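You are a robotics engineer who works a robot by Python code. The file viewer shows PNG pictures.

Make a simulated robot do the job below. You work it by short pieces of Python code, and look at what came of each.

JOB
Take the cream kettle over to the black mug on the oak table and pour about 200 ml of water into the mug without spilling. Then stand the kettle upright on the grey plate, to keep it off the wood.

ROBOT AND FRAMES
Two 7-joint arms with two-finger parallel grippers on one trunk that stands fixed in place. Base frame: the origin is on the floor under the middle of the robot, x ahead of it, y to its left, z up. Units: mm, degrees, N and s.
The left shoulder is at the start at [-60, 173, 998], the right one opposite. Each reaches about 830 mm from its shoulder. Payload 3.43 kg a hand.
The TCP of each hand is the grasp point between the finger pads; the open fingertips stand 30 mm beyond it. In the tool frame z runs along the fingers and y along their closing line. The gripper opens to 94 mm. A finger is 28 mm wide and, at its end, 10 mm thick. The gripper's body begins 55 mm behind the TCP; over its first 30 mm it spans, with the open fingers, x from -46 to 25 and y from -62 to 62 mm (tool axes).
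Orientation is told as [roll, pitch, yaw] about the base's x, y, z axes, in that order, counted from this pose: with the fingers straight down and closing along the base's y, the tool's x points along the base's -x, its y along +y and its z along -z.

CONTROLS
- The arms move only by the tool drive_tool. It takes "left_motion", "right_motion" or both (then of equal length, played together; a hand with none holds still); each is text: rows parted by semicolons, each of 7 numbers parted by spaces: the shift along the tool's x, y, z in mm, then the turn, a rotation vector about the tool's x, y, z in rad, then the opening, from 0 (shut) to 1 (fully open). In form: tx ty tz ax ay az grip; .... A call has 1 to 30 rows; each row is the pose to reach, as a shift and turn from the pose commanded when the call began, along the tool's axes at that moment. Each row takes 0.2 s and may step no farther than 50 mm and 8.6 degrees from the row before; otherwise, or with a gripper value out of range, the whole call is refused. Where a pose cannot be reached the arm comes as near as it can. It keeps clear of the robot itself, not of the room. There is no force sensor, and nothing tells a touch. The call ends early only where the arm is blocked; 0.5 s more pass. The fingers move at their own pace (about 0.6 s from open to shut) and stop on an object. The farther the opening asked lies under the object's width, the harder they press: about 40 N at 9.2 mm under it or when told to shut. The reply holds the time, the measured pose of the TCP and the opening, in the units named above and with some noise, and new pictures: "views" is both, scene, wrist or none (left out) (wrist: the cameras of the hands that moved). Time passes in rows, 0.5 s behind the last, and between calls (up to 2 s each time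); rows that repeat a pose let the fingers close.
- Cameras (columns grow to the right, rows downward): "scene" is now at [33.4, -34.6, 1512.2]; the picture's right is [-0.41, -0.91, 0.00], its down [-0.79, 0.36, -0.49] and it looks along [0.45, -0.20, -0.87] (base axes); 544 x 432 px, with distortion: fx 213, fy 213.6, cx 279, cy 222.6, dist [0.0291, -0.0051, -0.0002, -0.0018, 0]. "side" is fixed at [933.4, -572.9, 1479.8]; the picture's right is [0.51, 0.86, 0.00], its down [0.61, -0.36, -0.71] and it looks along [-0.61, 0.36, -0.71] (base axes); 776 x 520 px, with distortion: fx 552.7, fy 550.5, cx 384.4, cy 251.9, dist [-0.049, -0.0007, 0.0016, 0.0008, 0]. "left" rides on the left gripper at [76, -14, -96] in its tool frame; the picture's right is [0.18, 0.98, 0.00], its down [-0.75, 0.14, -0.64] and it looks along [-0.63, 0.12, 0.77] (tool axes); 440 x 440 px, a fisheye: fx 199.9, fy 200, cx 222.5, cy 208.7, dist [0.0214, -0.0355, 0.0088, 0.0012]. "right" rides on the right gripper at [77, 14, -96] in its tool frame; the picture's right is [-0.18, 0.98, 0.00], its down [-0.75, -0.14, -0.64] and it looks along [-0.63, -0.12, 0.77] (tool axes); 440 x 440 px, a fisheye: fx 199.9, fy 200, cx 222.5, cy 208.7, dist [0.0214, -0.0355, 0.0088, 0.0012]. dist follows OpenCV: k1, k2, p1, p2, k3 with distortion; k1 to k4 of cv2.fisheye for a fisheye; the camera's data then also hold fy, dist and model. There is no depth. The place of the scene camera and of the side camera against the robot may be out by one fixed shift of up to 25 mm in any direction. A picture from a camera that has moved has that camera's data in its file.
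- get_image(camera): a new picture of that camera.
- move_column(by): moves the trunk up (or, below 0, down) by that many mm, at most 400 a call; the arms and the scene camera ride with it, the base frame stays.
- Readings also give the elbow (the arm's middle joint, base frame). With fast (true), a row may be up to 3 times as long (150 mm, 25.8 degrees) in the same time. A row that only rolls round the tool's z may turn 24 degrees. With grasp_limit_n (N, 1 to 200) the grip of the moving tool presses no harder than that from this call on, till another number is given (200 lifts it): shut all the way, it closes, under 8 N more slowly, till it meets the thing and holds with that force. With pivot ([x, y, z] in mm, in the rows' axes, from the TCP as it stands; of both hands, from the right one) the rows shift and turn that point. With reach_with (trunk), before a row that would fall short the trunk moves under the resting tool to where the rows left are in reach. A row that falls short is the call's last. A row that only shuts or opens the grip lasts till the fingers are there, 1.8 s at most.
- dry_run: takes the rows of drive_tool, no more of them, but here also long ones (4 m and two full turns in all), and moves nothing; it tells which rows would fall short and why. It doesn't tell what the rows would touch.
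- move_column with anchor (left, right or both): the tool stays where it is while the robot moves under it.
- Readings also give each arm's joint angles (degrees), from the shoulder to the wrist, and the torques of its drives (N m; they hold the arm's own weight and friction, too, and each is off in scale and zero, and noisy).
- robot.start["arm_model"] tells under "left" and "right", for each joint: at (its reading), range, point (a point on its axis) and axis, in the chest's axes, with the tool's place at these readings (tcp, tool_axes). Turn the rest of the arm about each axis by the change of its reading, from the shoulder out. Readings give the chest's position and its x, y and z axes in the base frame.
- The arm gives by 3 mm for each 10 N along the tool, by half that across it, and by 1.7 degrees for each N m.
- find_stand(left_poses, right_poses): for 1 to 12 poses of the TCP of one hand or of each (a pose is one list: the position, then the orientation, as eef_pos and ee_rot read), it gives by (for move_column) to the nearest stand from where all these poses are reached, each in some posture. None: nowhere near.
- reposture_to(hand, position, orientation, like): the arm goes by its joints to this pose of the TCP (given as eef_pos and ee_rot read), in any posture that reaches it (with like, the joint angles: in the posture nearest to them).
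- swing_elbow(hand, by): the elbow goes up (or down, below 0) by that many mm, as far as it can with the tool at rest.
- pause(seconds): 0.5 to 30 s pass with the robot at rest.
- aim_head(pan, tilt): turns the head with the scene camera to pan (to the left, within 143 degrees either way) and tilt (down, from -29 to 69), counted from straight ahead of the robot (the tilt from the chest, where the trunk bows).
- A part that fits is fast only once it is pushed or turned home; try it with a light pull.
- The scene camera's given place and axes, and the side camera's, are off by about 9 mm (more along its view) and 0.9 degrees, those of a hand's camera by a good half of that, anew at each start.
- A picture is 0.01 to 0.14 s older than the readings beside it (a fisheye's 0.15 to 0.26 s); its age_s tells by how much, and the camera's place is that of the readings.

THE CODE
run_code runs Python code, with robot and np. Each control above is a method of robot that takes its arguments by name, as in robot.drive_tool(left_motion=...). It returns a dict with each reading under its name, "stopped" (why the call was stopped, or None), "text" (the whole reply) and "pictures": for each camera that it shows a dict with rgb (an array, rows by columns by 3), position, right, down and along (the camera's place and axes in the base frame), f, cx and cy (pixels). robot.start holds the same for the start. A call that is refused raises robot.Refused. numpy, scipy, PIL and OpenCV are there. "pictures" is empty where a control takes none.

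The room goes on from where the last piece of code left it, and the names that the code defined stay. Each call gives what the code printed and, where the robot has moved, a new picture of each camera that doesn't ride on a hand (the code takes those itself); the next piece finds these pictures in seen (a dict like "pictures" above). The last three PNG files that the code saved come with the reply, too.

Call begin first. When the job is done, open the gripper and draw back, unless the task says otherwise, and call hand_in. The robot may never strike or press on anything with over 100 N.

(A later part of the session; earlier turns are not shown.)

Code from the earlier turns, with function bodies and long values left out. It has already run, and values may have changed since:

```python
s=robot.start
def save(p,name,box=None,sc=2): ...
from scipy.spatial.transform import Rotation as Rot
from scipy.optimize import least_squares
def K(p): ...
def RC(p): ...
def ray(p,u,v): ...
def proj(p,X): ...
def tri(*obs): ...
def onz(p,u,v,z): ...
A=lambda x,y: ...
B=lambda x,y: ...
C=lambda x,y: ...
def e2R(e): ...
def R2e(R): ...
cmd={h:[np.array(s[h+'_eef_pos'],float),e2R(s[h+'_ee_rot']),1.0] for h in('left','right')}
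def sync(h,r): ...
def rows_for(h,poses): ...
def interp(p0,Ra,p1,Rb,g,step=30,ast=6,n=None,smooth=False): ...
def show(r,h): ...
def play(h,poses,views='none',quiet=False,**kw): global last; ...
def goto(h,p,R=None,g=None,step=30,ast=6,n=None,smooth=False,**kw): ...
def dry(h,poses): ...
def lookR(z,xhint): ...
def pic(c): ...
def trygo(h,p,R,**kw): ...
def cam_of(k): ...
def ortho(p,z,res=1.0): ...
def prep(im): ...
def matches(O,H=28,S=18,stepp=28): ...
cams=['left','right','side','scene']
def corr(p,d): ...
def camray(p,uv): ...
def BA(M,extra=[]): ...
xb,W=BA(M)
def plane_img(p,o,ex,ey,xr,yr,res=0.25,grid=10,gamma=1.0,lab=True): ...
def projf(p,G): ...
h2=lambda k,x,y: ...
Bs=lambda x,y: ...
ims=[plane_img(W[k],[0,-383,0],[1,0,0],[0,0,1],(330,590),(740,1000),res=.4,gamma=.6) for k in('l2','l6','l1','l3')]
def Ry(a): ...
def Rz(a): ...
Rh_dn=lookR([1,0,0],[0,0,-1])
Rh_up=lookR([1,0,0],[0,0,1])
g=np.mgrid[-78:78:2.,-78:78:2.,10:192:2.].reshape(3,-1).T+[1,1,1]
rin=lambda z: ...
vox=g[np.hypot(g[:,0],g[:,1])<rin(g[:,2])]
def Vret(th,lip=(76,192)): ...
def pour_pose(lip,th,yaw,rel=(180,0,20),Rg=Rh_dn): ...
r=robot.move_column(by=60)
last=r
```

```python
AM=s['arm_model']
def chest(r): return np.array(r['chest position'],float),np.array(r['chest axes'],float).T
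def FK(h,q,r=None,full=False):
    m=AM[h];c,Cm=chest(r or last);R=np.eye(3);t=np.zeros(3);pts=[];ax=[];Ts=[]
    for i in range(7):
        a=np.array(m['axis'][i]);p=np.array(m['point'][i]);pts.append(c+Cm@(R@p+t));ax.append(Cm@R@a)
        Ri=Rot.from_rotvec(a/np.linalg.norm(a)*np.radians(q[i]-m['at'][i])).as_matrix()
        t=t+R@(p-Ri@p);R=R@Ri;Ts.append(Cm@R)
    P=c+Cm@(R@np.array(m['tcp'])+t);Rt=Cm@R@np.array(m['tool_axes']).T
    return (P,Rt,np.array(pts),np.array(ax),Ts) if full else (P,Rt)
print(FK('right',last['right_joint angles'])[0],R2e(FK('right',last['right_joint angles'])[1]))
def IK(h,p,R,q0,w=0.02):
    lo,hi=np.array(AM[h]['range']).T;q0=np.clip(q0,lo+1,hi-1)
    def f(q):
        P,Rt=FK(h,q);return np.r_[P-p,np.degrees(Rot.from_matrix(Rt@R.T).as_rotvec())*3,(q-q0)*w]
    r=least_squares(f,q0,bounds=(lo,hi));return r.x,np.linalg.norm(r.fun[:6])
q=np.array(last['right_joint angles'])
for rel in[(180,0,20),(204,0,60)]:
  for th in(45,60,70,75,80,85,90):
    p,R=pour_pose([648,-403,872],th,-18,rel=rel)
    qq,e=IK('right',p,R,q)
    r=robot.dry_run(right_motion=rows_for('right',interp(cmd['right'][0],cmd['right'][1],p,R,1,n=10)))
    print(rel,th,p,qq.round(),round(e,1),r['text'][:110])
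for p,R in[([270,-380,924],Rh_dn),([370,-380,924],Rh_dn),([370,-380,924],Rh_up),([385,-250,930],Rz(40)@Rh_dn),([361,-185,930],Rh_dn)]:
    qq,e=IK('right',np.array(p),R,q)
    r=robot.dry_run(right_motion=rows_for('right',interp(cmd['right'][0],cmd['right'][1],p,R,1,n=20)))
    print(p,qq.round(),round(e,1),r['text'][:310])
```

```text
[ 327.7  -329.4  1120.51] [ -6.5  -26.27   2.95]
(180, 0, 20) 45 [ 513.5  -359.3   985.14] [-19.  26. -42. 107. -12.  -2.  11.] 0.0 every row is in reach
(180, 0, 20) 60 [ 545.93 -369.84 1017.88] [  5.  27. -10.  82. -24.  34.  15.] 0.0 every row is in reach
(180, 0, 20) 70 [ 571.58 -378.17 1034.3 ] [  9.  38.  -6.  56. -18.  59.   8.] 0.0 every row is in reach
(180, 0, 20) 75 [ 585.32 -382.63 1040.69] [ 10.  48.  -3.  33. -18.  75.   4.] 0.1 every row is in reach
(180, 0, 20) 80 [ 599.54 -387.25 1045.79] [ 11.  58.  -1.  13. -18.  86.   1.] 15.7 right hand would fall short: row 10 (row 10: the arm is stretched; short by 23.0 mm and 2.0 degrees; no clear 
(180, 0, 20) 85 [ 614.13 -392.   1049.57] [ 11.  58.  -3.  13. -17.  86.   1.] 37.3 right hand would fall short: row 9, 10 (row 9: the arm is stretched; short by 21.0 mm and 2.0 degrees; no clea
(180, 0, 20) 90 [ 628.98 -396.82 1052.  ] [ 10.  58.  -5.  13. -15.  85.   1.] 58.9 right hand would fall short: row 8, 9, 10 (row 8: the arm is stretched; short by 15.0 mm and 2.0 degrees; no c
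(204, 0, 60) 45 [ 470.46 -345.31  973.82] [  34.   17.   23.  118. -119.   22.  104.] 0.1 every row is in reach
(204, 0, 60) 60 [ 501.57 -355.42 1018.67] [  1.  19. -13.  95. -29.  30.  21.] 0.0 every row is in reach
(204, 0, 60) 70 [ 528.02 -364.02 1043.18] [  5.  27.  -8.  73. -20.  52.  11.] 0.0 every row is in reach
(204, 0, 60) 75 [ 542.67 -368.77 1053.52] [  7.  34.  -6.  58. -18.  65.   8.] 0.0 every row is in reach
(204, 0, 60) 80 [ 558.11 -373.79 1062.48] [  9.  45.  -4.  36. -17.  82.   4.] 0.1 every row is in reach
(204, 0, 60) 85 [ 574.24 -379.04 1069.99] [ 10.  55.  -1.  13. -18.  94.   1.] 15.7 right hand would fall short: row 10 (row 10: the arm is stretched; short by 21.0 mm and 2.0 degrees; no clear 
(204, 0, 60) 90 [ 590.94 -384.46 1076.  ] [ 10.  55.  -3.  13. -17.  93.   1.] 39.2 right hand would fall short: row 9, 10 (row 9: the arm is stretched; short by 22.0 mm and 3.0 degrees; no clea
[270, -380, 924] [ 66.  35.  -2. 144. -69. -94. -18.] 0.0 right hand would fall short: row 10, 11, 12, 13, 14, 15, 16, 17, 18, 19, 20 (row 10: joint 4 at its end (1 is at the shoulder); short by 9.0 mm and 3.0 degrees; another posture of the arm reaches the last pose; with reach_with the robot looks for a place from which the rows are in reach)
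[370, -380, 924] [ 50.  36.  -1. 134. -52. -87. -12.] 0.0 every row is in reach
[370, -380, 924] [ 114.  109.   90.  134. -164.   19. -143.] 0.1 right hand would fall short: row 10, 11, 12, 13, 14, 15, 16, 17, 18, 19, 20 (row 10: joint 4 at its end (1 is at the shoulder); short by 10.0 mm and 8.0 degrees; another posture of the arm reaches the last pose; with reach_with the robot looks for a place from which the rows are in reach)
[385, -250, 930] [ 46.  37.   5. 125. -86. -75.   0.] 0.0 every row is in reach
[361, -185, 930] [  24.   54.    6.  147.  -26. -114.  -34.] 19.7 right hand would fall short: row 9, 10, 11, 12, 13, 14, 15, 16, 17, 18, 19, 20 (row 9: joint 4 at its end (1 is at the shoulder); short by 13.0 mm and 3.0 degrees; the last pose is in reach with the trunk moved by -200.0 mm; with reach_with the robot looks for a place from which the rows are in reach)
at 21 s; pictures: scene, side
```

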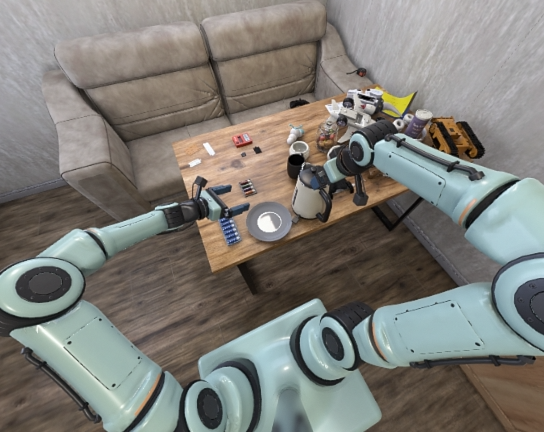

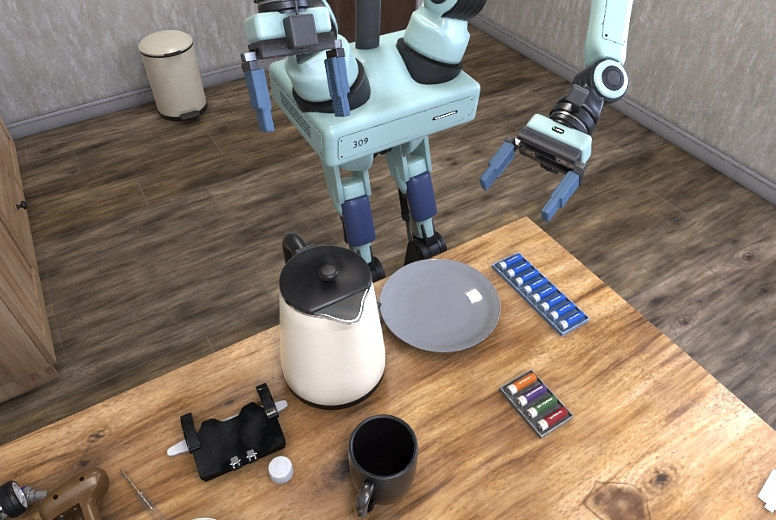

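```python
ims=[plane_img(W[k],[0,0,770],[1,0,0],[0,1,0],(340,590),(-340,-70),res=.5,gamma=.9) for k in('side','r1','r4','l6','l0','r3')]
save(np.vstack([np.hstack(ims[:3]),np.hstack(ims[3:])]),'a.png',None,1)
Rm=lookR([0.55,-1,0],[0,0,1])
ims=[]
for k in('l5','l3','l6'):
    d=np.array([662,-407,0])-W[k]['position'];d[2]=0;d/=np.linalg.norm(d);ex=np.cross(d,[0,0,1])
    ims.append(plane_img(W[k],[662,-407,0],ex,[0,0,1],(-60,60),(720,890),res=.25,gamma=.5))
save(np.hstack(ims),'b.png',None,1)
```

```text
at 21 s; pictures: a.png, b.png
```

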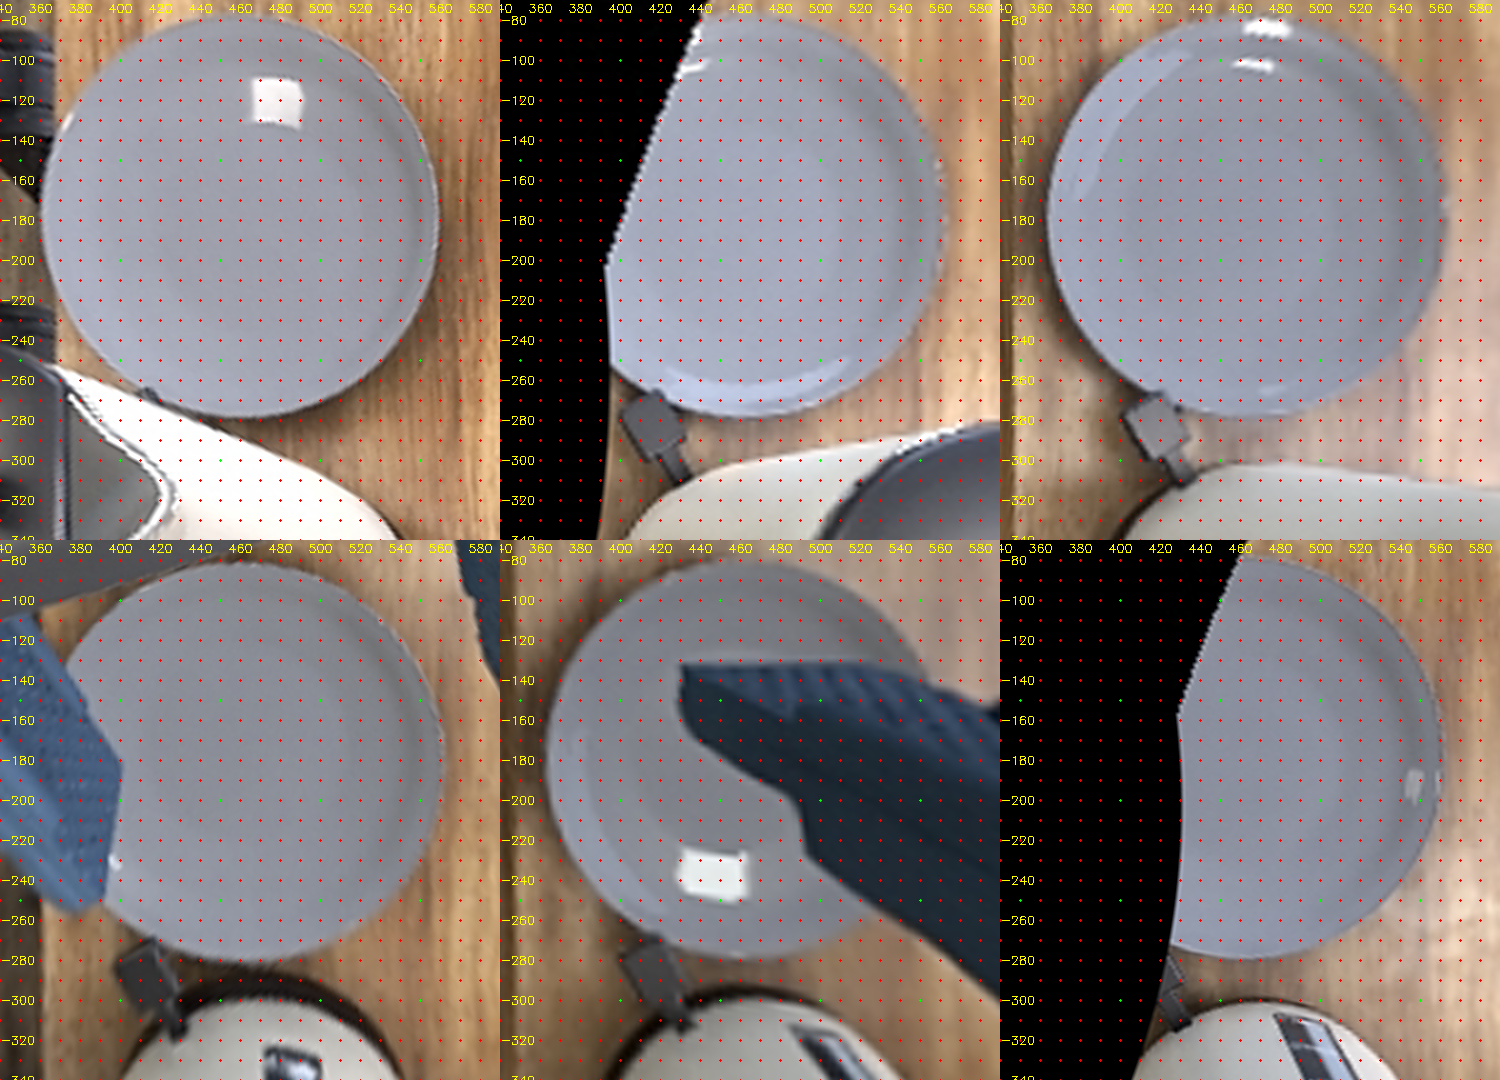

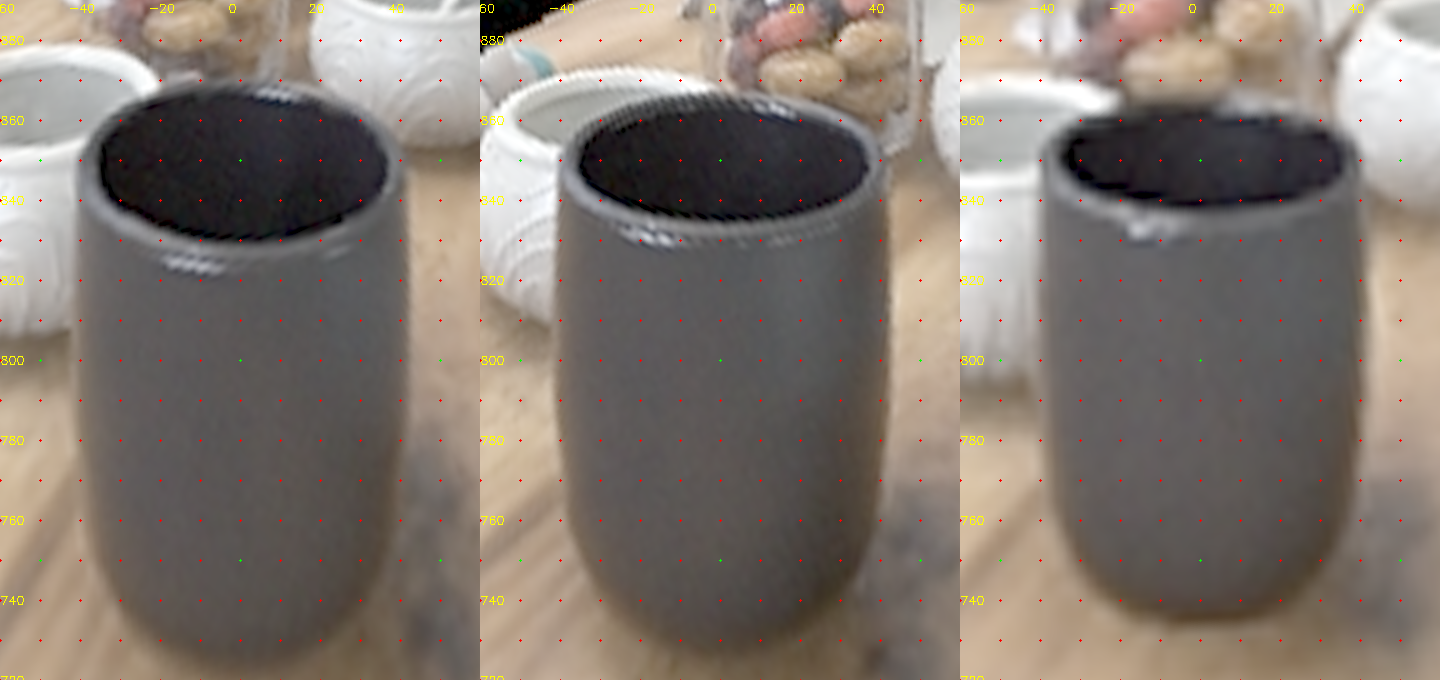

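```python
trygo('left',[440,-120,920],lookR([-0.05,-1,-0.35],[0,0,1]))
Rpre=Ry(30)@Rh_dn
path=interp(cmd['right'][0],cmd['right'][1],[345,-380,1010],Rpre,1,step=20,ast=5)+interp(np.array([345,-380,1010.]),Rpre,[340,-380,950],Rh_dn,1,step=15,ast=4)
dry('right',path)
```

```text
t 22.9 left [440.1, -121.9, 921.8] [-1.1, 70.5, 86.0] w 93.8 q [5.6, 57.7, 22.6, 90.8, 51.5, 41.5, 48.7] tau [-6.57, -13.69, 6.07, -2.47, 0.51, 0.93, 0.02] elb [280.6, 236.8, 1173.7] STOP: None
every row is in reach
at 23 s; pictures: scene, side
```

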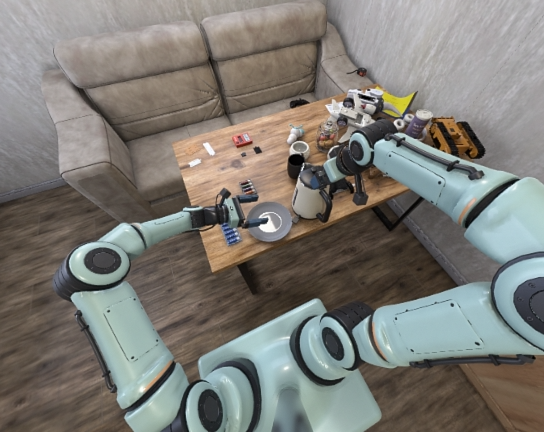

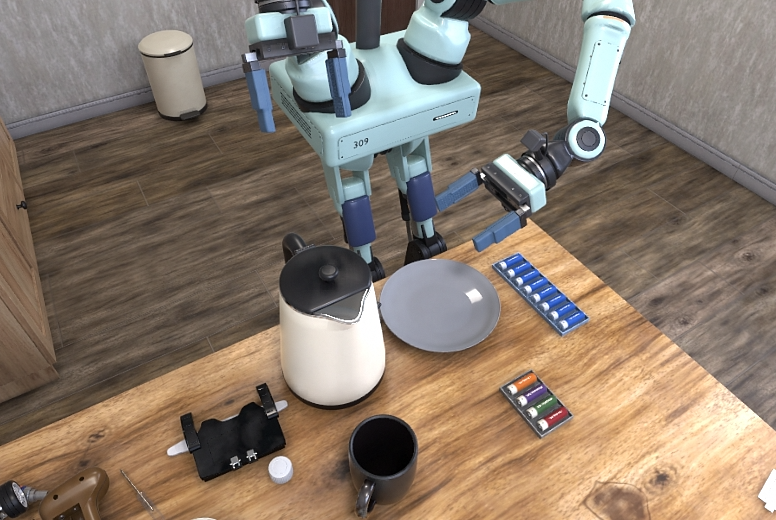

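```python
play('right',path)
def avg(h,n=5):
    global last
    P=[];Rs=[];T=[];Q=[]
    for i in range(n):
        r=robot.pause(seconds=0.5);last=r;P.append(r[h+'_eef_pos']);Rs.append(e2R(r[h+'_ee_rot']));T.append(r[h+'_joint torques']);Q.append(r[h+'_joint angles'])
    Rm=Rot.from_matrix(Rs).mean().as_matrix()
    return np.mean(P,0),Rm,np.mean(T,0),np.mean(Q,0),np.std(P,0),np.std(T,0)
a=avg('right',6);print(a[0],np.degrees(Rot.from_matrix(a[1]@cmd['right'][1].T).as_rotvec()),a[2:])
def cpic(c):
    p=pic(c); return corr(p,xb[1+6*cams.index(c):][:6])
pl=cpic('left');pr=cpic('right');save(pl,'a.png');save(pr,'b.png')
```

```text
t 26.6 right [340.5, -379.5, 950.7] [-102.6, -90.0, 102.9] w 93.8 q [-67.7, -60.3, -111.6, 139.8, -57.1, -43.0, -42.3] tau [0.18, 9.42, 6.19, 0.95, -0.77, -0.7, 0.01] elb [-92.7, -486.4, 1109.6] STOP: None
[ 340.4  -379.8   950.58] [-0.1   0.01  0.27] (array([ 0.06, 10.06,  6.5 ,  1.36, -0.65, -0.65,  0.03]), array([ -67.7,  -60.3, -111.6,  139.7,  -57.1,  -42.9,  -42.3]), array([0.  , 0.  , 0.04]), array([0.03, 0.18, 0.03, 0.05, 0.02, 0.01, 0.  ]))
at 30 s; pictures: scene, side, a.png, b.png
```

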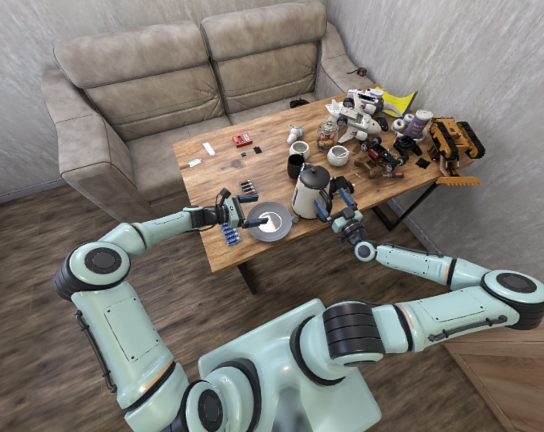

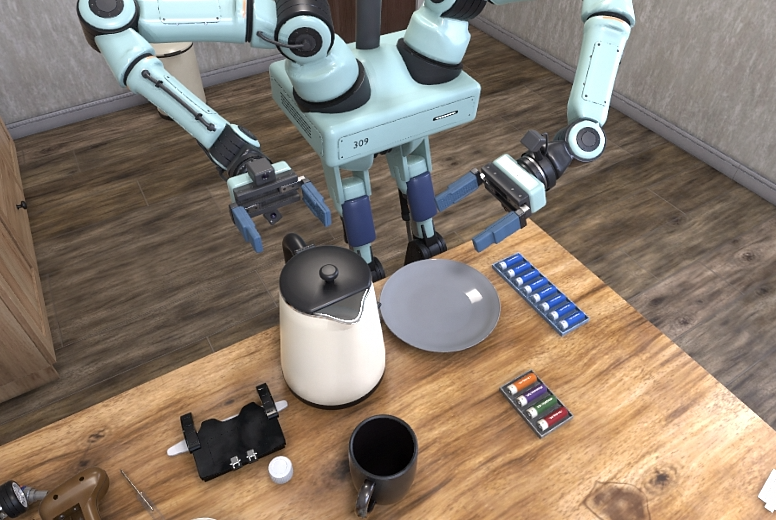

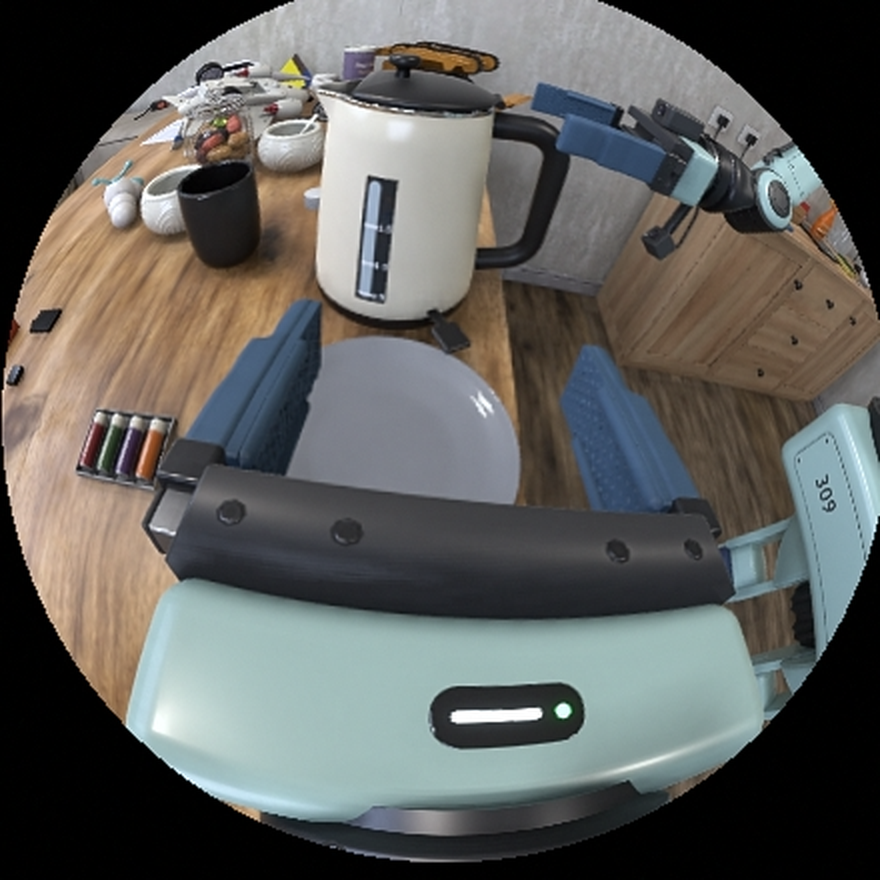

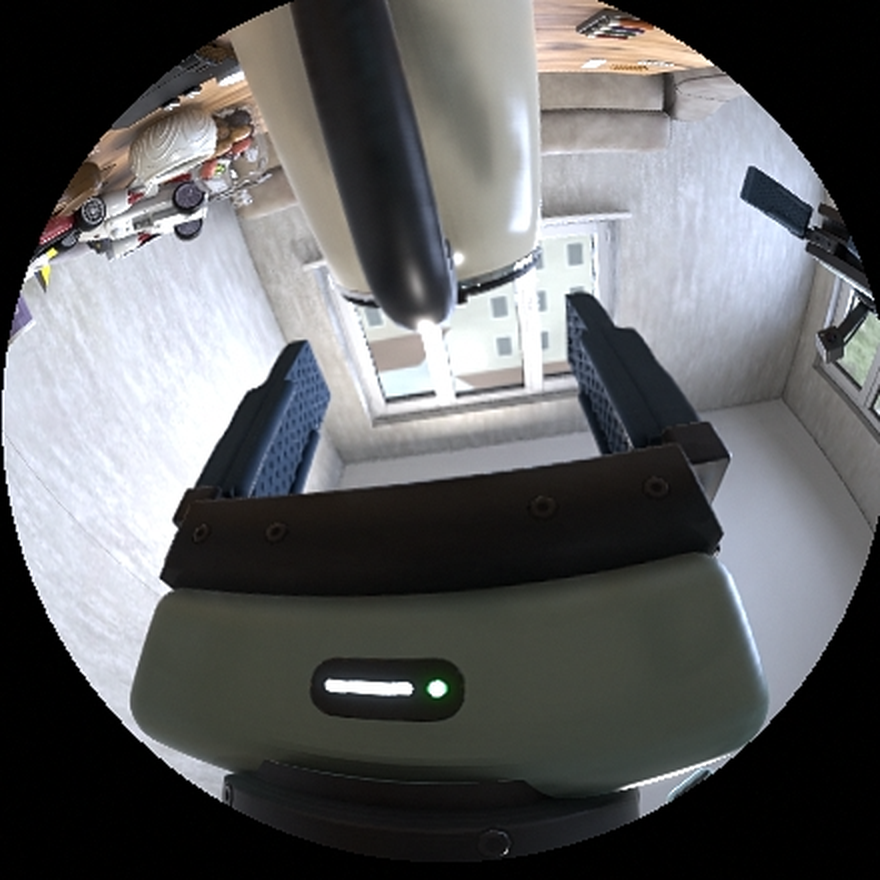

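```python
REL=np.array([180.,0,20])
def lipz(th): return max(876,751+32+193*np.cos(np.radians(th)))
seq=[(np.array([370,-380,924.]),Rh_dn,1),(np.array([370,-380,960.]),Rh_dn,1)]
for th in(10,20,30,35,40,45,50,55,60,65,70,75):
    f=min(1,th/40);lip=np.array([550,-380,0])*(1-f)+np.array([647,-404,0])*f;lip[2]=lipz(th)
    p,R=pour_pose(lip,th,-12*f);seq.append((p,R,1))
seq+=seq[-3:0:-2]+[(np.array([370,-380,980.]),Rh_dn,1),(np.array([462,-179,980.])-Rz(35)@[101,0,0],Rz(35)@Rh_dn,1),(np.array([462,-179,930.])-Rz(35)@[101,0,0],Rz(35)@Rh_dn,1),(np.array([462,-179,930.])-Rz(35)@[150,0,0],Rz(35)@Rh_dn,1)]
print(len(seq));dry('right',seq)
q=np.array(last['right_joint angles'])
for p,R,_ in seq:
    q,e=IK('right',p,R,q);print(p,q.round(),round(e,1))
save(np.hstack([plane_img(pr,[346,0,0],[0,1,0],[0,0,1],(-420,-340),(820,960),res=.25,gamma=.6),plane_img(pl,[0,-380,0],[1,0,0],[0,0,1],(270,450),(820,960),res=.25,gamma=.6)]),'a.png',None,1)
```

```text
24
right hand would fall short: row 7, 13, 14, 15 (row 7: joint 1 at its end (1 is at the shoulder); short by 8.0 mm and 2.0 degrees; another posture of the arm reaches the last pose; with reach_with the robot looks for a place from which the rows are in reach)
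[ 370. -380.  924.] [ -75.  -65. -115.  134.  -56.  -43.  -45.] 0.0
[ 370. -380.  960.] [ -73.  -59. -110.  137.  -51.  -43.  -44.] 0.0
[ 393.76 -376.54  984.63] [ -78.  -42. -107.  138.  -29.  -43.  -43.] 0.0
[ 423.48 -373.6  1007.13] [ -84.  -27. -106.  134.   -9.  -35.  -40.] 0.0
[ 458.91 -372.05 1022.82] [-101.  -16. -118.  124.   14.  -21.  -47.] 0.0
[ 478.62 -372.04 1027.96] [-119.  -14. -134.  118.   35.  -15.  -62.] 0.0
[ 499.55 -372.66 1030.38] [-129.  -16. -141.  110.   76.  -15. -101.] 0.1
[ 508.67 -374.6  1032.14] [-124.  -20. -132.  104.  100.  -23. -127.] 0.0
[ 518.84 -376.76 1032.03] [-124.  -25. -127.   97.  110.  -32. -139.] 0.0
[ 529.99 -379.13 1028.98] [-127.  -29. -126.   90.  115.  -41. -147.] 0.0
[ 542.02 -381.69 1024.88] [-129.  -36. -121.   81.  114.  -52. -151.] 0.0
[ 554.86 -384.42 1030.68] [-129.  -51. -100.   70.   98.  -74. -153.] 0.1
[ 568.4  -387.29 1038.3 ] [-129.  -58.  -90.   67.   90.  -81. -155.] 18.4
[ 582.53 -390.3  1044.69] [-129.  -58.  -90.   65.   92.  -81. -157.] 39.0
[ 554.86 -384.42 1030.68] [-128.  -57.  -91.   70.   89.  -80. -152.] 0.0
[ 529.99 -379.13 1028.98] [-116.  -57.  -86.   90.   82.  -71. -141.] 0.0
[ 508.67 -374.6  1032.14] [-107.  -58.  -81.  104.   71.  -65. -132.] 0.0
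[ 478.62 -372.04 1027.96] [ -97.  -63.  -77.  117.   58.  -61. -125.] 0.0
[ 423.48 -373.6  1007.13] [ -83.  -79.  -76.  134.   37.  -52. -124.] 0.0
[ 370. -380.  960.] [-67. -84. -95. 137. -27. -25. -82.] 0.1
[ 370. -380.  980.] [-67. -80. -93. 138. -24. -26. -81.] 0.0
[ 379.27 -236.93  980.  ] [ -82.  -60. -106.  135.  -91.  -24.   -7.] 0.1
[ 379.27 -236.93  930.  ] [ -85.  -66. -114.  131.  -97.  -25.  -10.] 0.0
[ 339.13 -265.04  930.  ] [ -78.  -59. -118.  133. -107.  -34.   -0.] 0.0
at 30 s; pictures: scene, side, a.png
```

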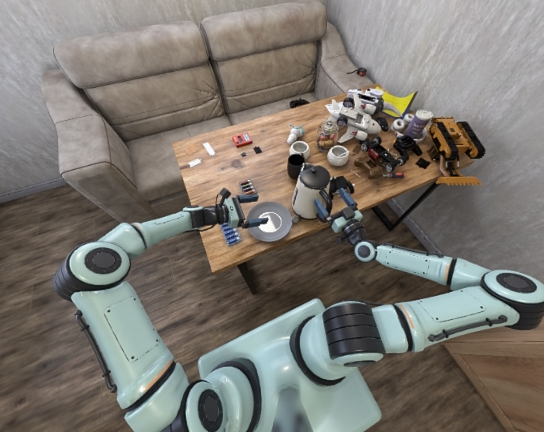

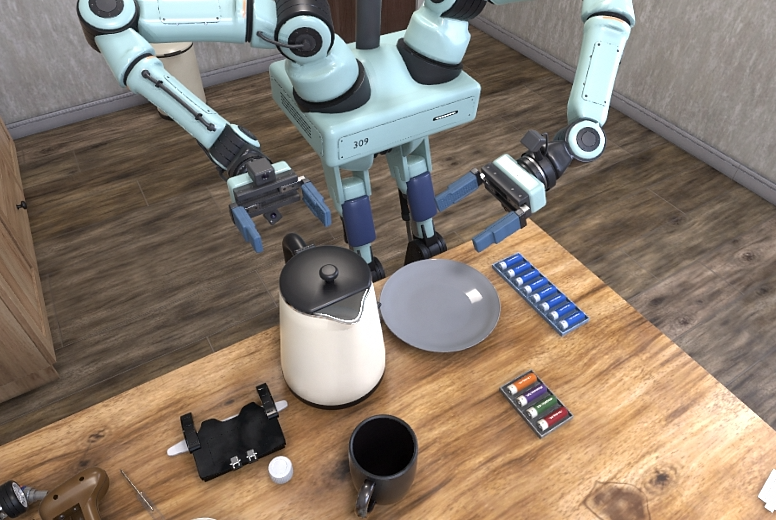

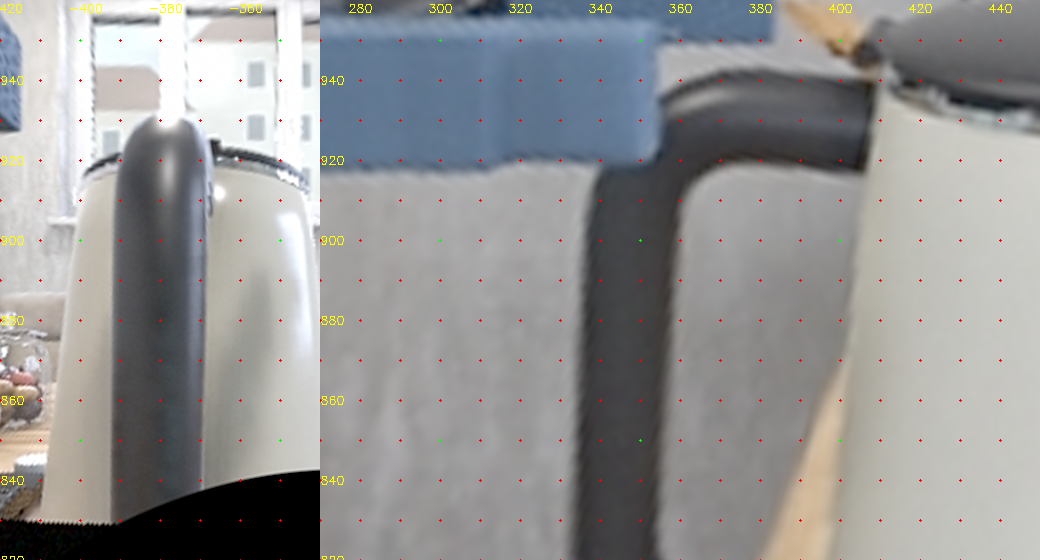

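```python
back=interp(cmd['right'][0],cmd['right'][1],[345,-380,1010],Rpre,1,step=20,ast=5)+interp(np.array([345,-380,1010.]),Rpre,[370,-390,1120],Ry(45)@Rh_dn,1,step=25,ast=5)
play('right',back)
for q0 in([50,36,-1,134,-52,-87,-12],[80,40,35,134,-55,-65,-30],[112,60,68,140,-57,-43,-42],[112,60,68,140,123,43,138]):
    q=np.array(q0,float);print('---')
    for p,R,_ in [(np.array([370,-390,1120.]),Ry(45)@Rh_dn,1),(np.array([345,-380,1010.]),Rpre,1)]+seq[:14:2]+[seq[13]]:
        q,e=IK('right',p,R,q);print(p,q.round(),round(e,1))
```

```text
t 32.5 right [372.3, -389.3, 1120.3] [-0.1, -45.1, 0.2] w 93.8 q [-26.4, -18.0, -43.3, 116.9, -20.0, 25.2, -16.7] tau [-0.87, -0.28, 4.57, -8.44, 0.19, -0.53, 0.05] elb [-56.3, -333.0, 1345.1] STOP: None
---
[ 370. -390. 1120.] [  5. -13. -20. 117.   8.  24. -41.] 0.1
[ 345. -380. 1010.] [  18.   -3.  -25.  139.  118.   34. -161.] 0.1
[ 370. -380.  924.] [  13.   46.  -43.  134.  141.  108. -172.] 0.0
[ 393.76 -376.54  984.63] [  -3.   25.  -50.  138.  140.   78. -169.] 0.0
[ 458.91 -372.05 1022.82] [ -20.   12.  -48.  124.  149.   25. -167.] 0.0
[ 499.55 -372.66 1030.38] [ -10.   15.  -32.  110.  148.    3. -162.] 0.0
[ 518.84 -376.76 1032.03] [   7.   18.  -11.   97.  156.  -17. -172.] 0.0
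[ 542.02 -381.69 1024.88] [  17.   25.    4.   81.  153.  -37. -172.] 0.0
[ 568.4  -387.29 1038.3 ] [  24.   38.   23.   55.  144.  -63. -172.] 0.0
[ 582.53 -390.3  1044.69] [  28.   55.   62.   33.  109.  -87. -172.] 0.3
---
[ 370. -390. 1120.] [ 113.  -33.   56.  117. -107.  -54.   88.] 0.0
[ 345. -380. 1010.] [129. -17.  77. 139. -66. -51.  31.] 0.0
[ 370. -380.  924.] [ 90.  47.  45. 134. -58. -62. -30.] 0.0
[ 393.76 -376.54  984.63] [ 89.  27.  53. 138. -37. -53. -23.] 0.0
[ 458.91 -372.05 1022.82] [ 66.  12.  46. 124.   2. -21. -31.] 0.0
[ 499.55 -372.66 1030.38] [ 47.  15.  34. 110.  75. -13. -99.] 0.1
[ 518.84 -376.76 1032.03] [  55.   25.   52.   97.  110.  -32. -140.] 0.0
[ 542.02 -381.69 1024.88] [  49.   34.   54.   81.  118.  -50. -152.] 0.0
[ 568.4  -387.29 1038.3 ] [  36.   44.   52.   55.  121.  -71. -164.] 0.0
[ 582.53 -390.3  1044.69] [  28.   55.   63.   33.  107.  -87. -172.] 0.1
---
[ 370. -390. 1120.] [ 113.  -33.   56.  117. -106.  -54.   88.] 0.0
[ 345. -380. 1010.] [129. -17.  77. 139. -66. -51.  31.] 0.0
[ 370. -380.  924.] [ 90.  47.  45. 134. -58. -62. -30.] 0.0
[ 393.76 -376.54  984.63] [ 89.  27.  53. 138. -37. -53. -23.] 0.0
[ 458.91 -372.05 1022.82] [ 66.  12.  46. 124.   2. -21. -31.] 0.0
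[ 499.55 -372.66 1030.38] [ 47.  15.  34. 110.  75. -13. -99.] 0.1
[ 518.84 -376.76 1032.03] [  55.   25.   52.   97.  110.  -32. -140.] 0.0
[ 542.02 -381.69 1024.88] [  49.   34.   54.   81.  118.  -50. -152.] 0.0
[ 568.4  -387.29 1038.3 ] [  36.   44.   52.   55.  121.  -71. -164.] 0.0
[ 582.53 -390.3  1044.69] [  28.   55.   63.   33.  107.  -87. -172.] 0.1
---
[ 370. -390. 1120.] [129.  27. 121. 112. 144. -35. 172.] 17.0
[ 345. -380. 1010.] [129.  29. 100. 139. 164.  14. 140.] 4.2
[ 370. -380.  924.] [109.  74.  72. 134. 128.  34. 125.] 0.0
[ 393.76 -376.54  984.63] [105.  49.  78. 138. 157.  39. 126.] 0.0
[ 458.91 -372.05 1022.82] [ 27.   9.   3. 124. 164.  21. 171.] 0.3
[ 499.55 -372.66 1030.38] [ 25.  13.   4. 109. 164.   1. 172.] 16.7
[ 518.84 -376.76 1032.03] [ 22.  17.   4.  96. 164. -18. 172.] 20.3
[ 542.02 -381.69 1024.88] [ 18.  26.   2.  79. 164. -37. 172.] 21.5
[ 568.4  -387.29 1038.3 ] [ 15.  38.   1.  51. 164. -63. 172.] 18.1
[ 582.53 -390.3  1044.69] [ 12.  62.  -1.   2. 164. -92. 172.] 3.8
at 32 s; pictures: scene, side
```

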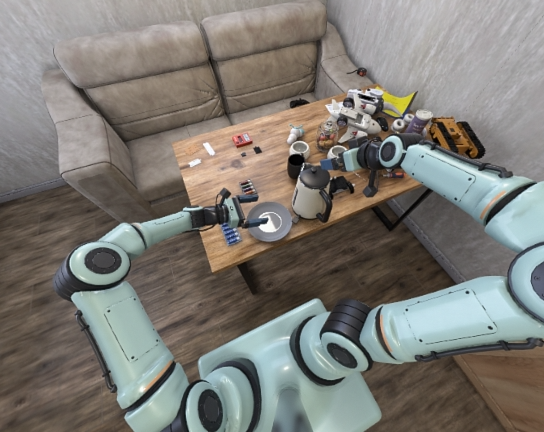

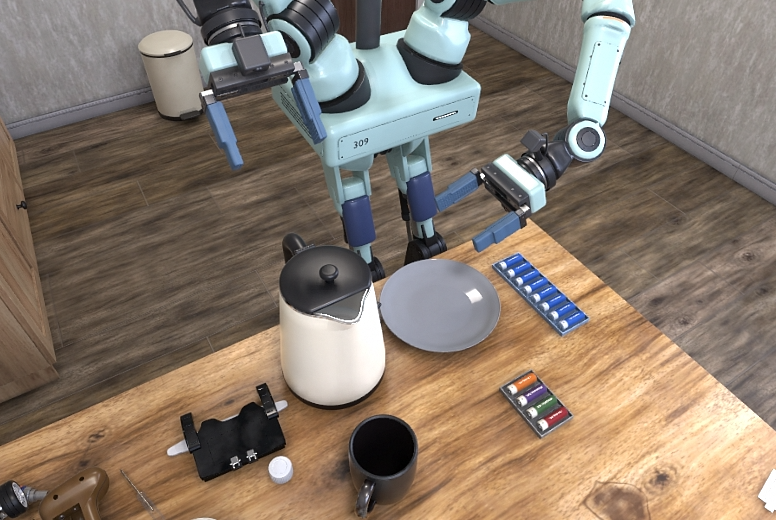

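```python
pa=interp(cmd['right'][0],cmd['right'][1],[520,-400,1160],Ry(45)@Rh_dn,1,step=30)
pa+=interp(pa[-1][0],pa[-1][1],[600,-400,1160],Rh_dn,1,step=30,ast=5)
dry('right',pa); play('right',pa)
```

```text
every row is in reach
t 36.3 right [602.2, -398.4, 1159.2] [54.1, -89.7, -53.8] w 93.8 q [-0.4, 25.0, -31.0, 91.2, 136.3, 42.8, -148.6] tau [-3.96, -13.05, 0.49, -9.32, 0.69, 0.83, -0.01] elb [161.4, -286.9, 1307.5] STOP: None
at 36 s; pictures: scene, side
```

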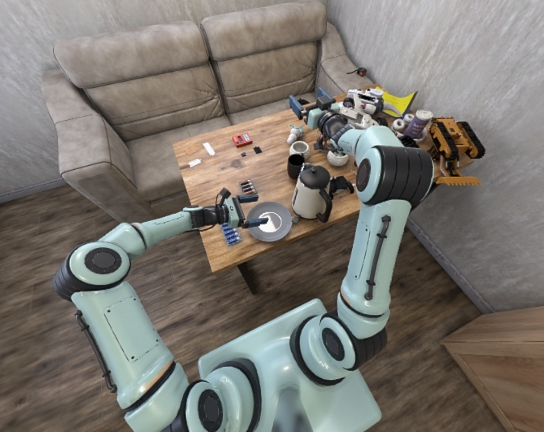

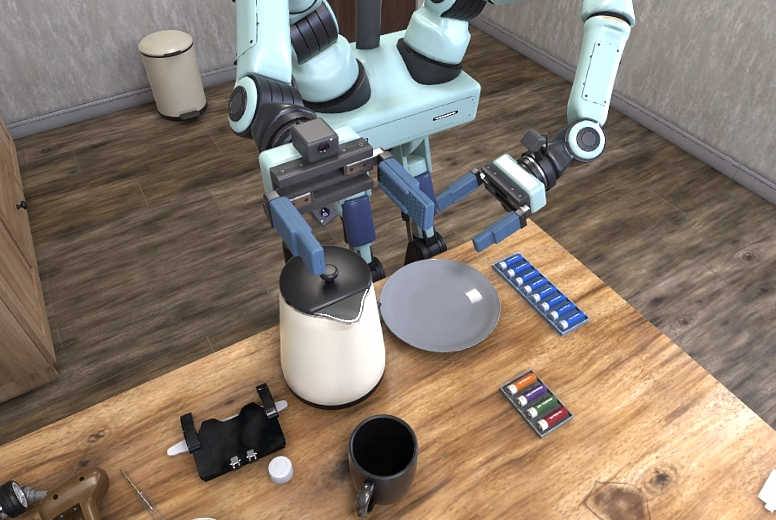

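```python
goto('right',[580,-400,1220])
for q0 in([70,45,75,91,10,-45,-80],[90,60,95,91,10,-45,-100]):
    qq,e=IK('right',np.array([580,-400,1220.]),Rh_dn,np.array(q0,float));print(qq.round(),e,FK('right',qq,full=True)[2][3])
qq,e=IK('right',np.array([580,-400,1220.]),Rh_dn,np.array([80,50,90,91,10,-45,-90.]))
try:
    r=robot.reposture_to(hand='right',position=[580,-400,1220],orientation=[0,-90,0],like=[float(x) for x in qq]);last=r;show(r,'right')
    cmd['right'][0]=np.array([580,-400,1220.]);cmd['right'][1]=Rh_dn
except robot.Refused as e: print(e)
print(R2e(Rh_dn))
```

```text
t 37.6 right [582.8, -398.4, 1220.4] [54.8, -89.6, -54.6] w 93.8 q [-3.3, 16.8, -30.7, 91.4, 128.9, 35.5, -143.3] tau [-3.34, -12.31, 1.57, -9.74, 0.46, 0.72, 0.06] elb [121.4, -289.9, 1329.7] STOP: None
[ 76.  40.  86.  92.  16. -14. -76.] 0.007841112744599381 [  77.65 -438.41 1219.62]
[ 76.  45.  92.  92.  31. -16. -96.] 0.015470318711957129 [  80.32 -450.   1196.47]
t 41.6 right [580.0, -400.2, 1220.2] [-4.2, -89.8, 4.0] w 93.8 q [75.9, 41.5, 87.9, 92.3, 21.3, -14.4, -82.9] tau [-2.61, -13.49, 8.44, -4.71, -0.45, -0.16, 0.0] elb [79.9, -440.4, 1212.8] STOP: None
solution.py:74: UserWarning: Gimbal lock detected. Setting third angle to zero since it is not possible to uniquely determine all angles.
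[  0. -90.   0.]
at 42 s; pictures: scene, side
```

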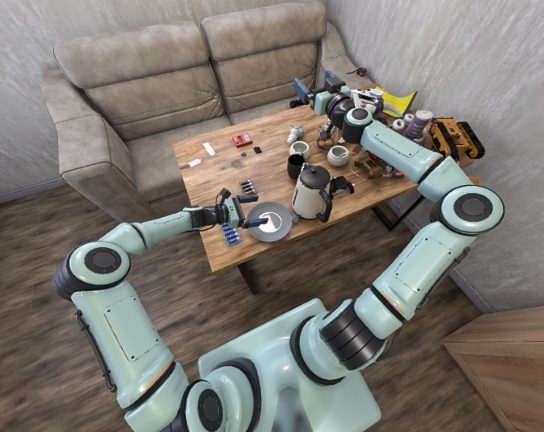

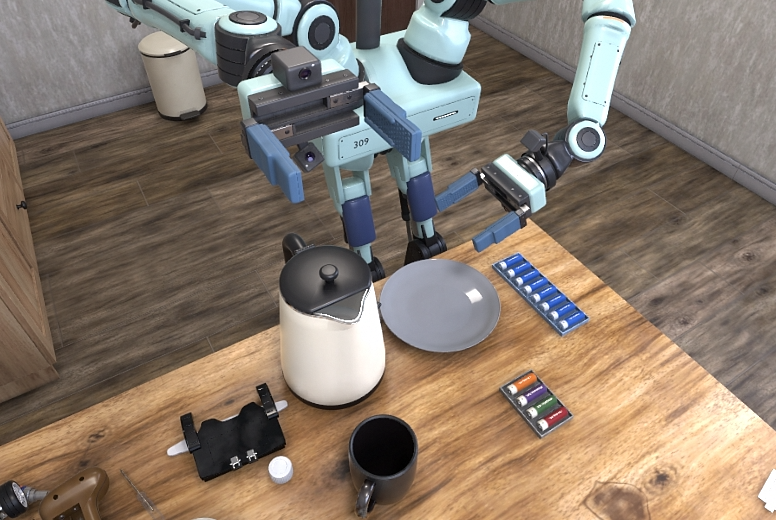

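```python
import warnings; warnings.filterwarnings('ignore')
app=[(np.array(p,float),Rh_dn,1) for p in([480,-390,1120],[365,-380,1040],[350,-380,965])]
r=dry('right',app+seq)
pa=[];p0=cmd['right'][0]
for p,R,_ in app: pa+=interp(p0,Rh_dn,p,R,1,step=25);p0=p
if 'every row' in robot.dry_run(right_motion=rows_for('right',pa))['text']:
    play('right',pa); dry('right',seq)
```

```text
every row is in reach
t 45.5 right [351.2, -380.0, 964.7] [-72.8, -90.0, 72.7] w 93.8 q [117.2, 89.2, 87.9, 139.6, -16.4, -21.9, -95.2] tau [0.58, -9.24, 6.84, 3.14, -0.5, 0.12, 0.0] elb [-143.6, -458.2, 967.7] STOP: None
every row is in reach
at 45 s; pictures: scene, side
```

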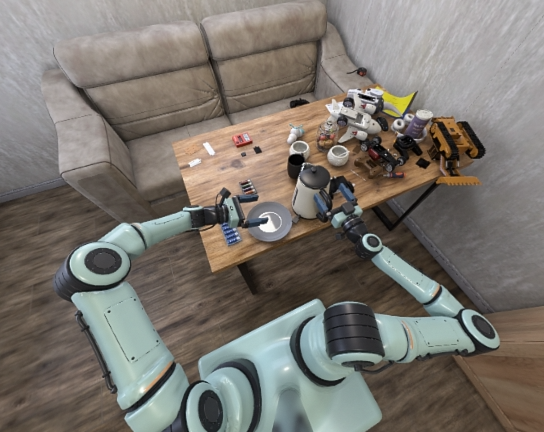

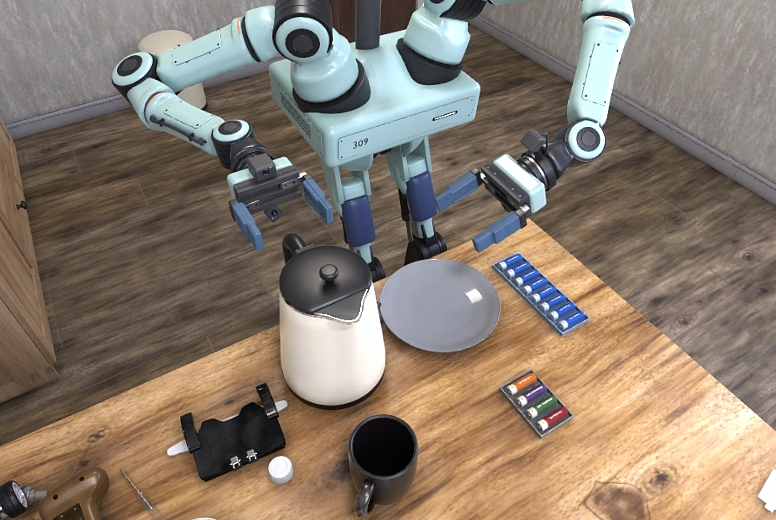

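```python
def weigh(n=2,dz=8,k=3):
    global last
    p0,Rr,g=cmd['right'];p0=p0.copy();out=[]
    for i in range(n):
        for sg in(1,-1):
            # come back to the same pose from above / from below
            Rd=Rr
            ps=interp(p0,Rr,p0+[0,0,sg*dz],Rd,g,n=3,smooth=True)+interp(p0+[0,0,sg*dz],Rd,p0,Rr,g,n=4,smooth=True)
            play('right',ps,quiet=True)
            for j in range(k):
                r=robot.pause(seconds=0.5);last=r
                out.append((sg,r['right_joint torques'],r['right_joint angles'],r['right_eef_pos'],r['right_ee_rot']))
    T=np.array([o[1] for o in out]);sg=np.array([o[0] for o in out])
    print('from above',T[sg>0].mean(0),'\nfrom below',T[sg<0].mean(0),'\nstd',T[sg>0].std(0),'q',out[-1][2],out[-1][3])
    return out
goto('right',[366,-380.3,966])
w_empty=weigh()
goto('right',[360,-380.3,924],step=12)
goto('right',[370,-380.3,924],g=0.6,step=5)
robot.pause(seconds=0.5)
pl=cpic('left');pr=cpic('right');save(pr,'b.png')
save(np.hstack([plane_img(pr,[370,0,0],[0,1,0],[0,0,1],(-430,-330),(840,980),res=.25,gamma=.6),plane_img(pl,[0,-352,0],[1,0,0],[0,0,1],(270,450),(840,980),res=.25,gamma=.6)]),'a.png',None,1)
```

```text
t 46.1 right [366.6, -381.6, 965.6] [21.9, -89.9, -21.9] w 93.8 q [114.1, 88.5, 88.0, 137.5, -16.0, -22.9, -94.8] tau [-0.11, -10.17, 7.43, 2.84, -0.46, 0.03, 0.06] elb [-127.1, -465.2, 967.2] STOP: None
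from above [ 0.1  -9.72  7.35  3.18 -0.55  0.08  0.03] 
from below [ 0.13 -9.63  7.3   3.16 -0.56  0.09  0.02] 
std [0.02 0.1  0.04 0.05 0.02 0.01 0.01] q [114.4, 88.7, 87.8, 137.9, -15.8, -23.0, -95.3] [365.7, -380.9, 966.3]
t 60.4 right [360.9, -378.2, 923.9] [-1.0, -90.0, 1.0] w 93.8 q [115.7, 95.9, 82.9, 135.1, -22.6, -19.0, -97.2] tau [0.17, -8.86, 6.73, 4.43, -0.49, 0.1, 0.03] elb [-134.4, -443.7, 927.2] STOP: None
t 61.3 right [370.6, -380.2, 923.2] [8.4, -89.9, -8.3] w 55.9 q [113.8, 95.6, 83.2, 133.7, -22.4, -19.7, -96.8] tau [-0.28, -8.82, 6.96, 4.08, -0.55, 0.05, 0.03] elb [-125.0, -447.3, 928.9] STOP: None
at 62 s; pictures: scene, side, b.png, a.png
```

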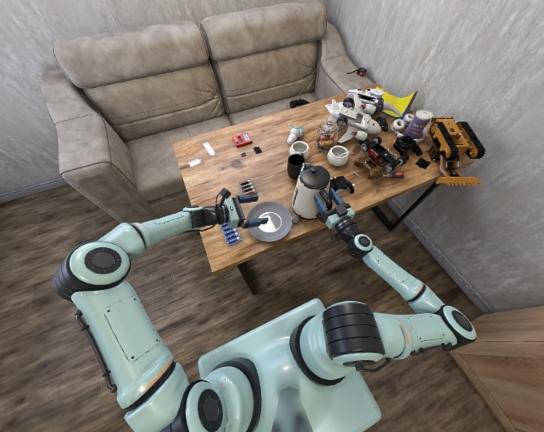

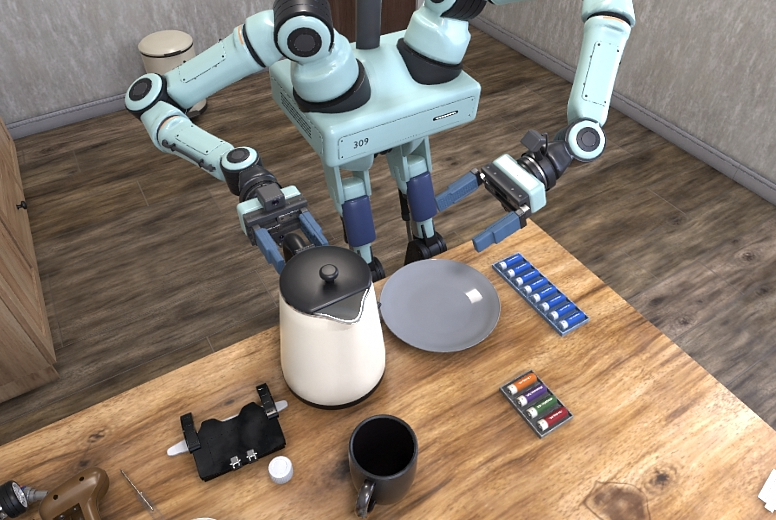

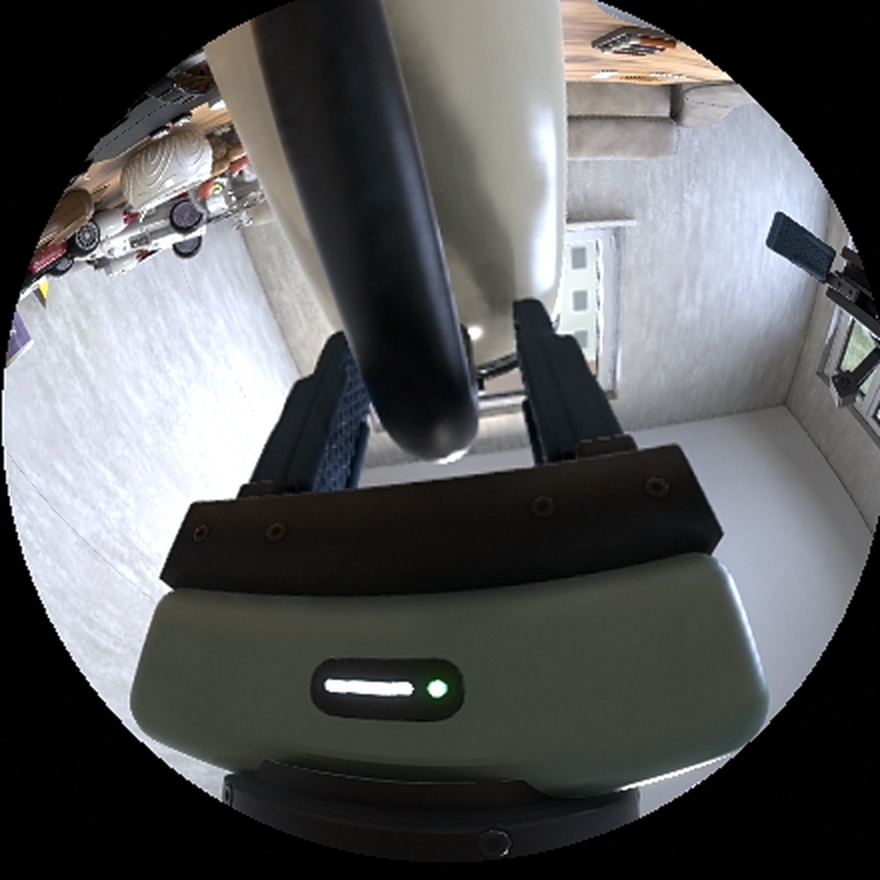

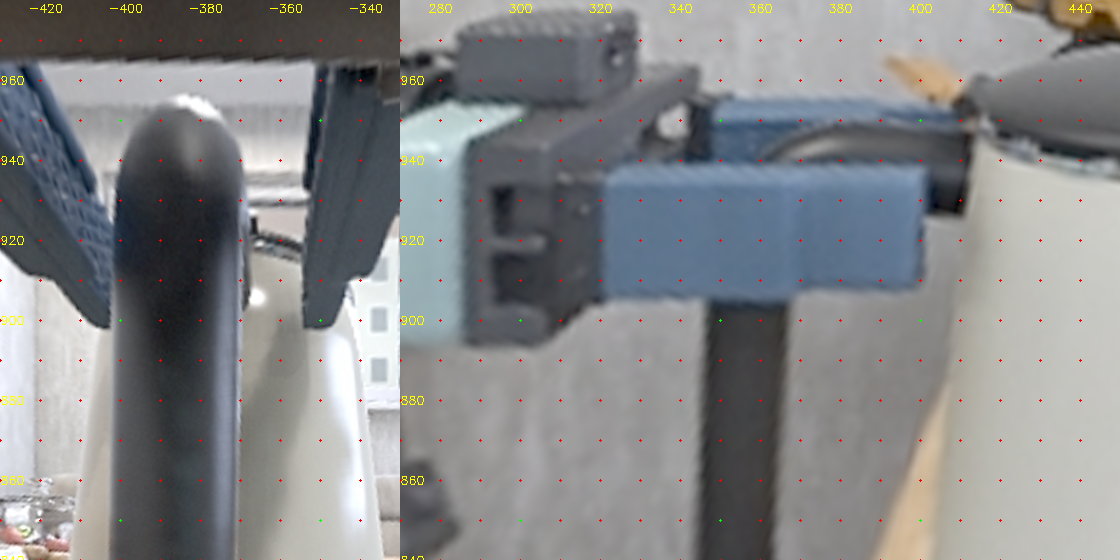

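```python
side_pre=cpic('side')
goto('right',[370,-380.3,924],g=0.33,n=2)
goto('right',[370,-380.3,924],g=0.0,n=3)
a=avg('right',2);print(a[0],a[2]); G0=(a[0],a[1])
pr_g=cpic('right');pl_g=cpic('left');side_g=cpic('side')
goto('right',[370,-380.3,939],n=8,smooth=True)
a=avg('right',2);print(a[0],np.degrees(Rot.from_matrix(a[1]@G0[1].T).as_rotvec()),a[2])
pr=cpic('right');pl=cpic('left')
save(np.hstack([pr_g['rgb'],pr['rgb']]),'b.png',None,1.8)
def sideview(p,y=-380,xr=(270,580),zr=(720,1010),res=.45): return plane_img(p,[0,y,0],[1,0,0],[0,0,1],xr,zr,res=res,gamma=.6)
save(np.hstack([sideview(pl_g),sideview(pl)]),'a.png',None,1)
```

```text
t 62.6 right [370.8, -379.7, 925.3] [14.4, -90.0, -14.5] w 31.0 q [113.7, 95.5, 83.3, 133.8, -22.3, -19.8, -96.8] tau [0.19, -8.86, 6.92, 4.05, -0.54, 0.18, 0.01] elb [-125.4, -449.5, 928.5] STOP: None
t 63.6 right [370.7, -379.7, 925.1] [-38.4, -89.9, 38.3] w 27.9 q [113.8, 95.5, 83.3, 133.8, -22.4, -19.7, -96.8] tau [0.11, -9.3, 7.35, 4.32, -0.48, 0.04, 0.04] elb [-125.4, -449.5, 928.5] STOP: None
[ 370.7 -379.7  925.1] [ 0.13 -9.32  7.42  4.35 -0.48  0.03  0.04]
t 66.6 right [372.6, -380.1, 936.7] [160.2, -89.9, -160.3] w 27.9 q [113.5, 93.4, 84.5, 134.9, -20.9, -21.0, -95.9] tau [-0.79, -10.32, 11.82, 7.34, -1.3, 0.22, 0.06] elb [-122.4, -456.5, 942.3] STOP: None
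[ 372.7 -380.1  936.9] [ 0.12 -0.22 -0.2 ] [-0.41 -9.48 11.61  7.42 -1.42  0.29  0.03]
at 68 s; pictures: scene, side, b.png, a.png
```

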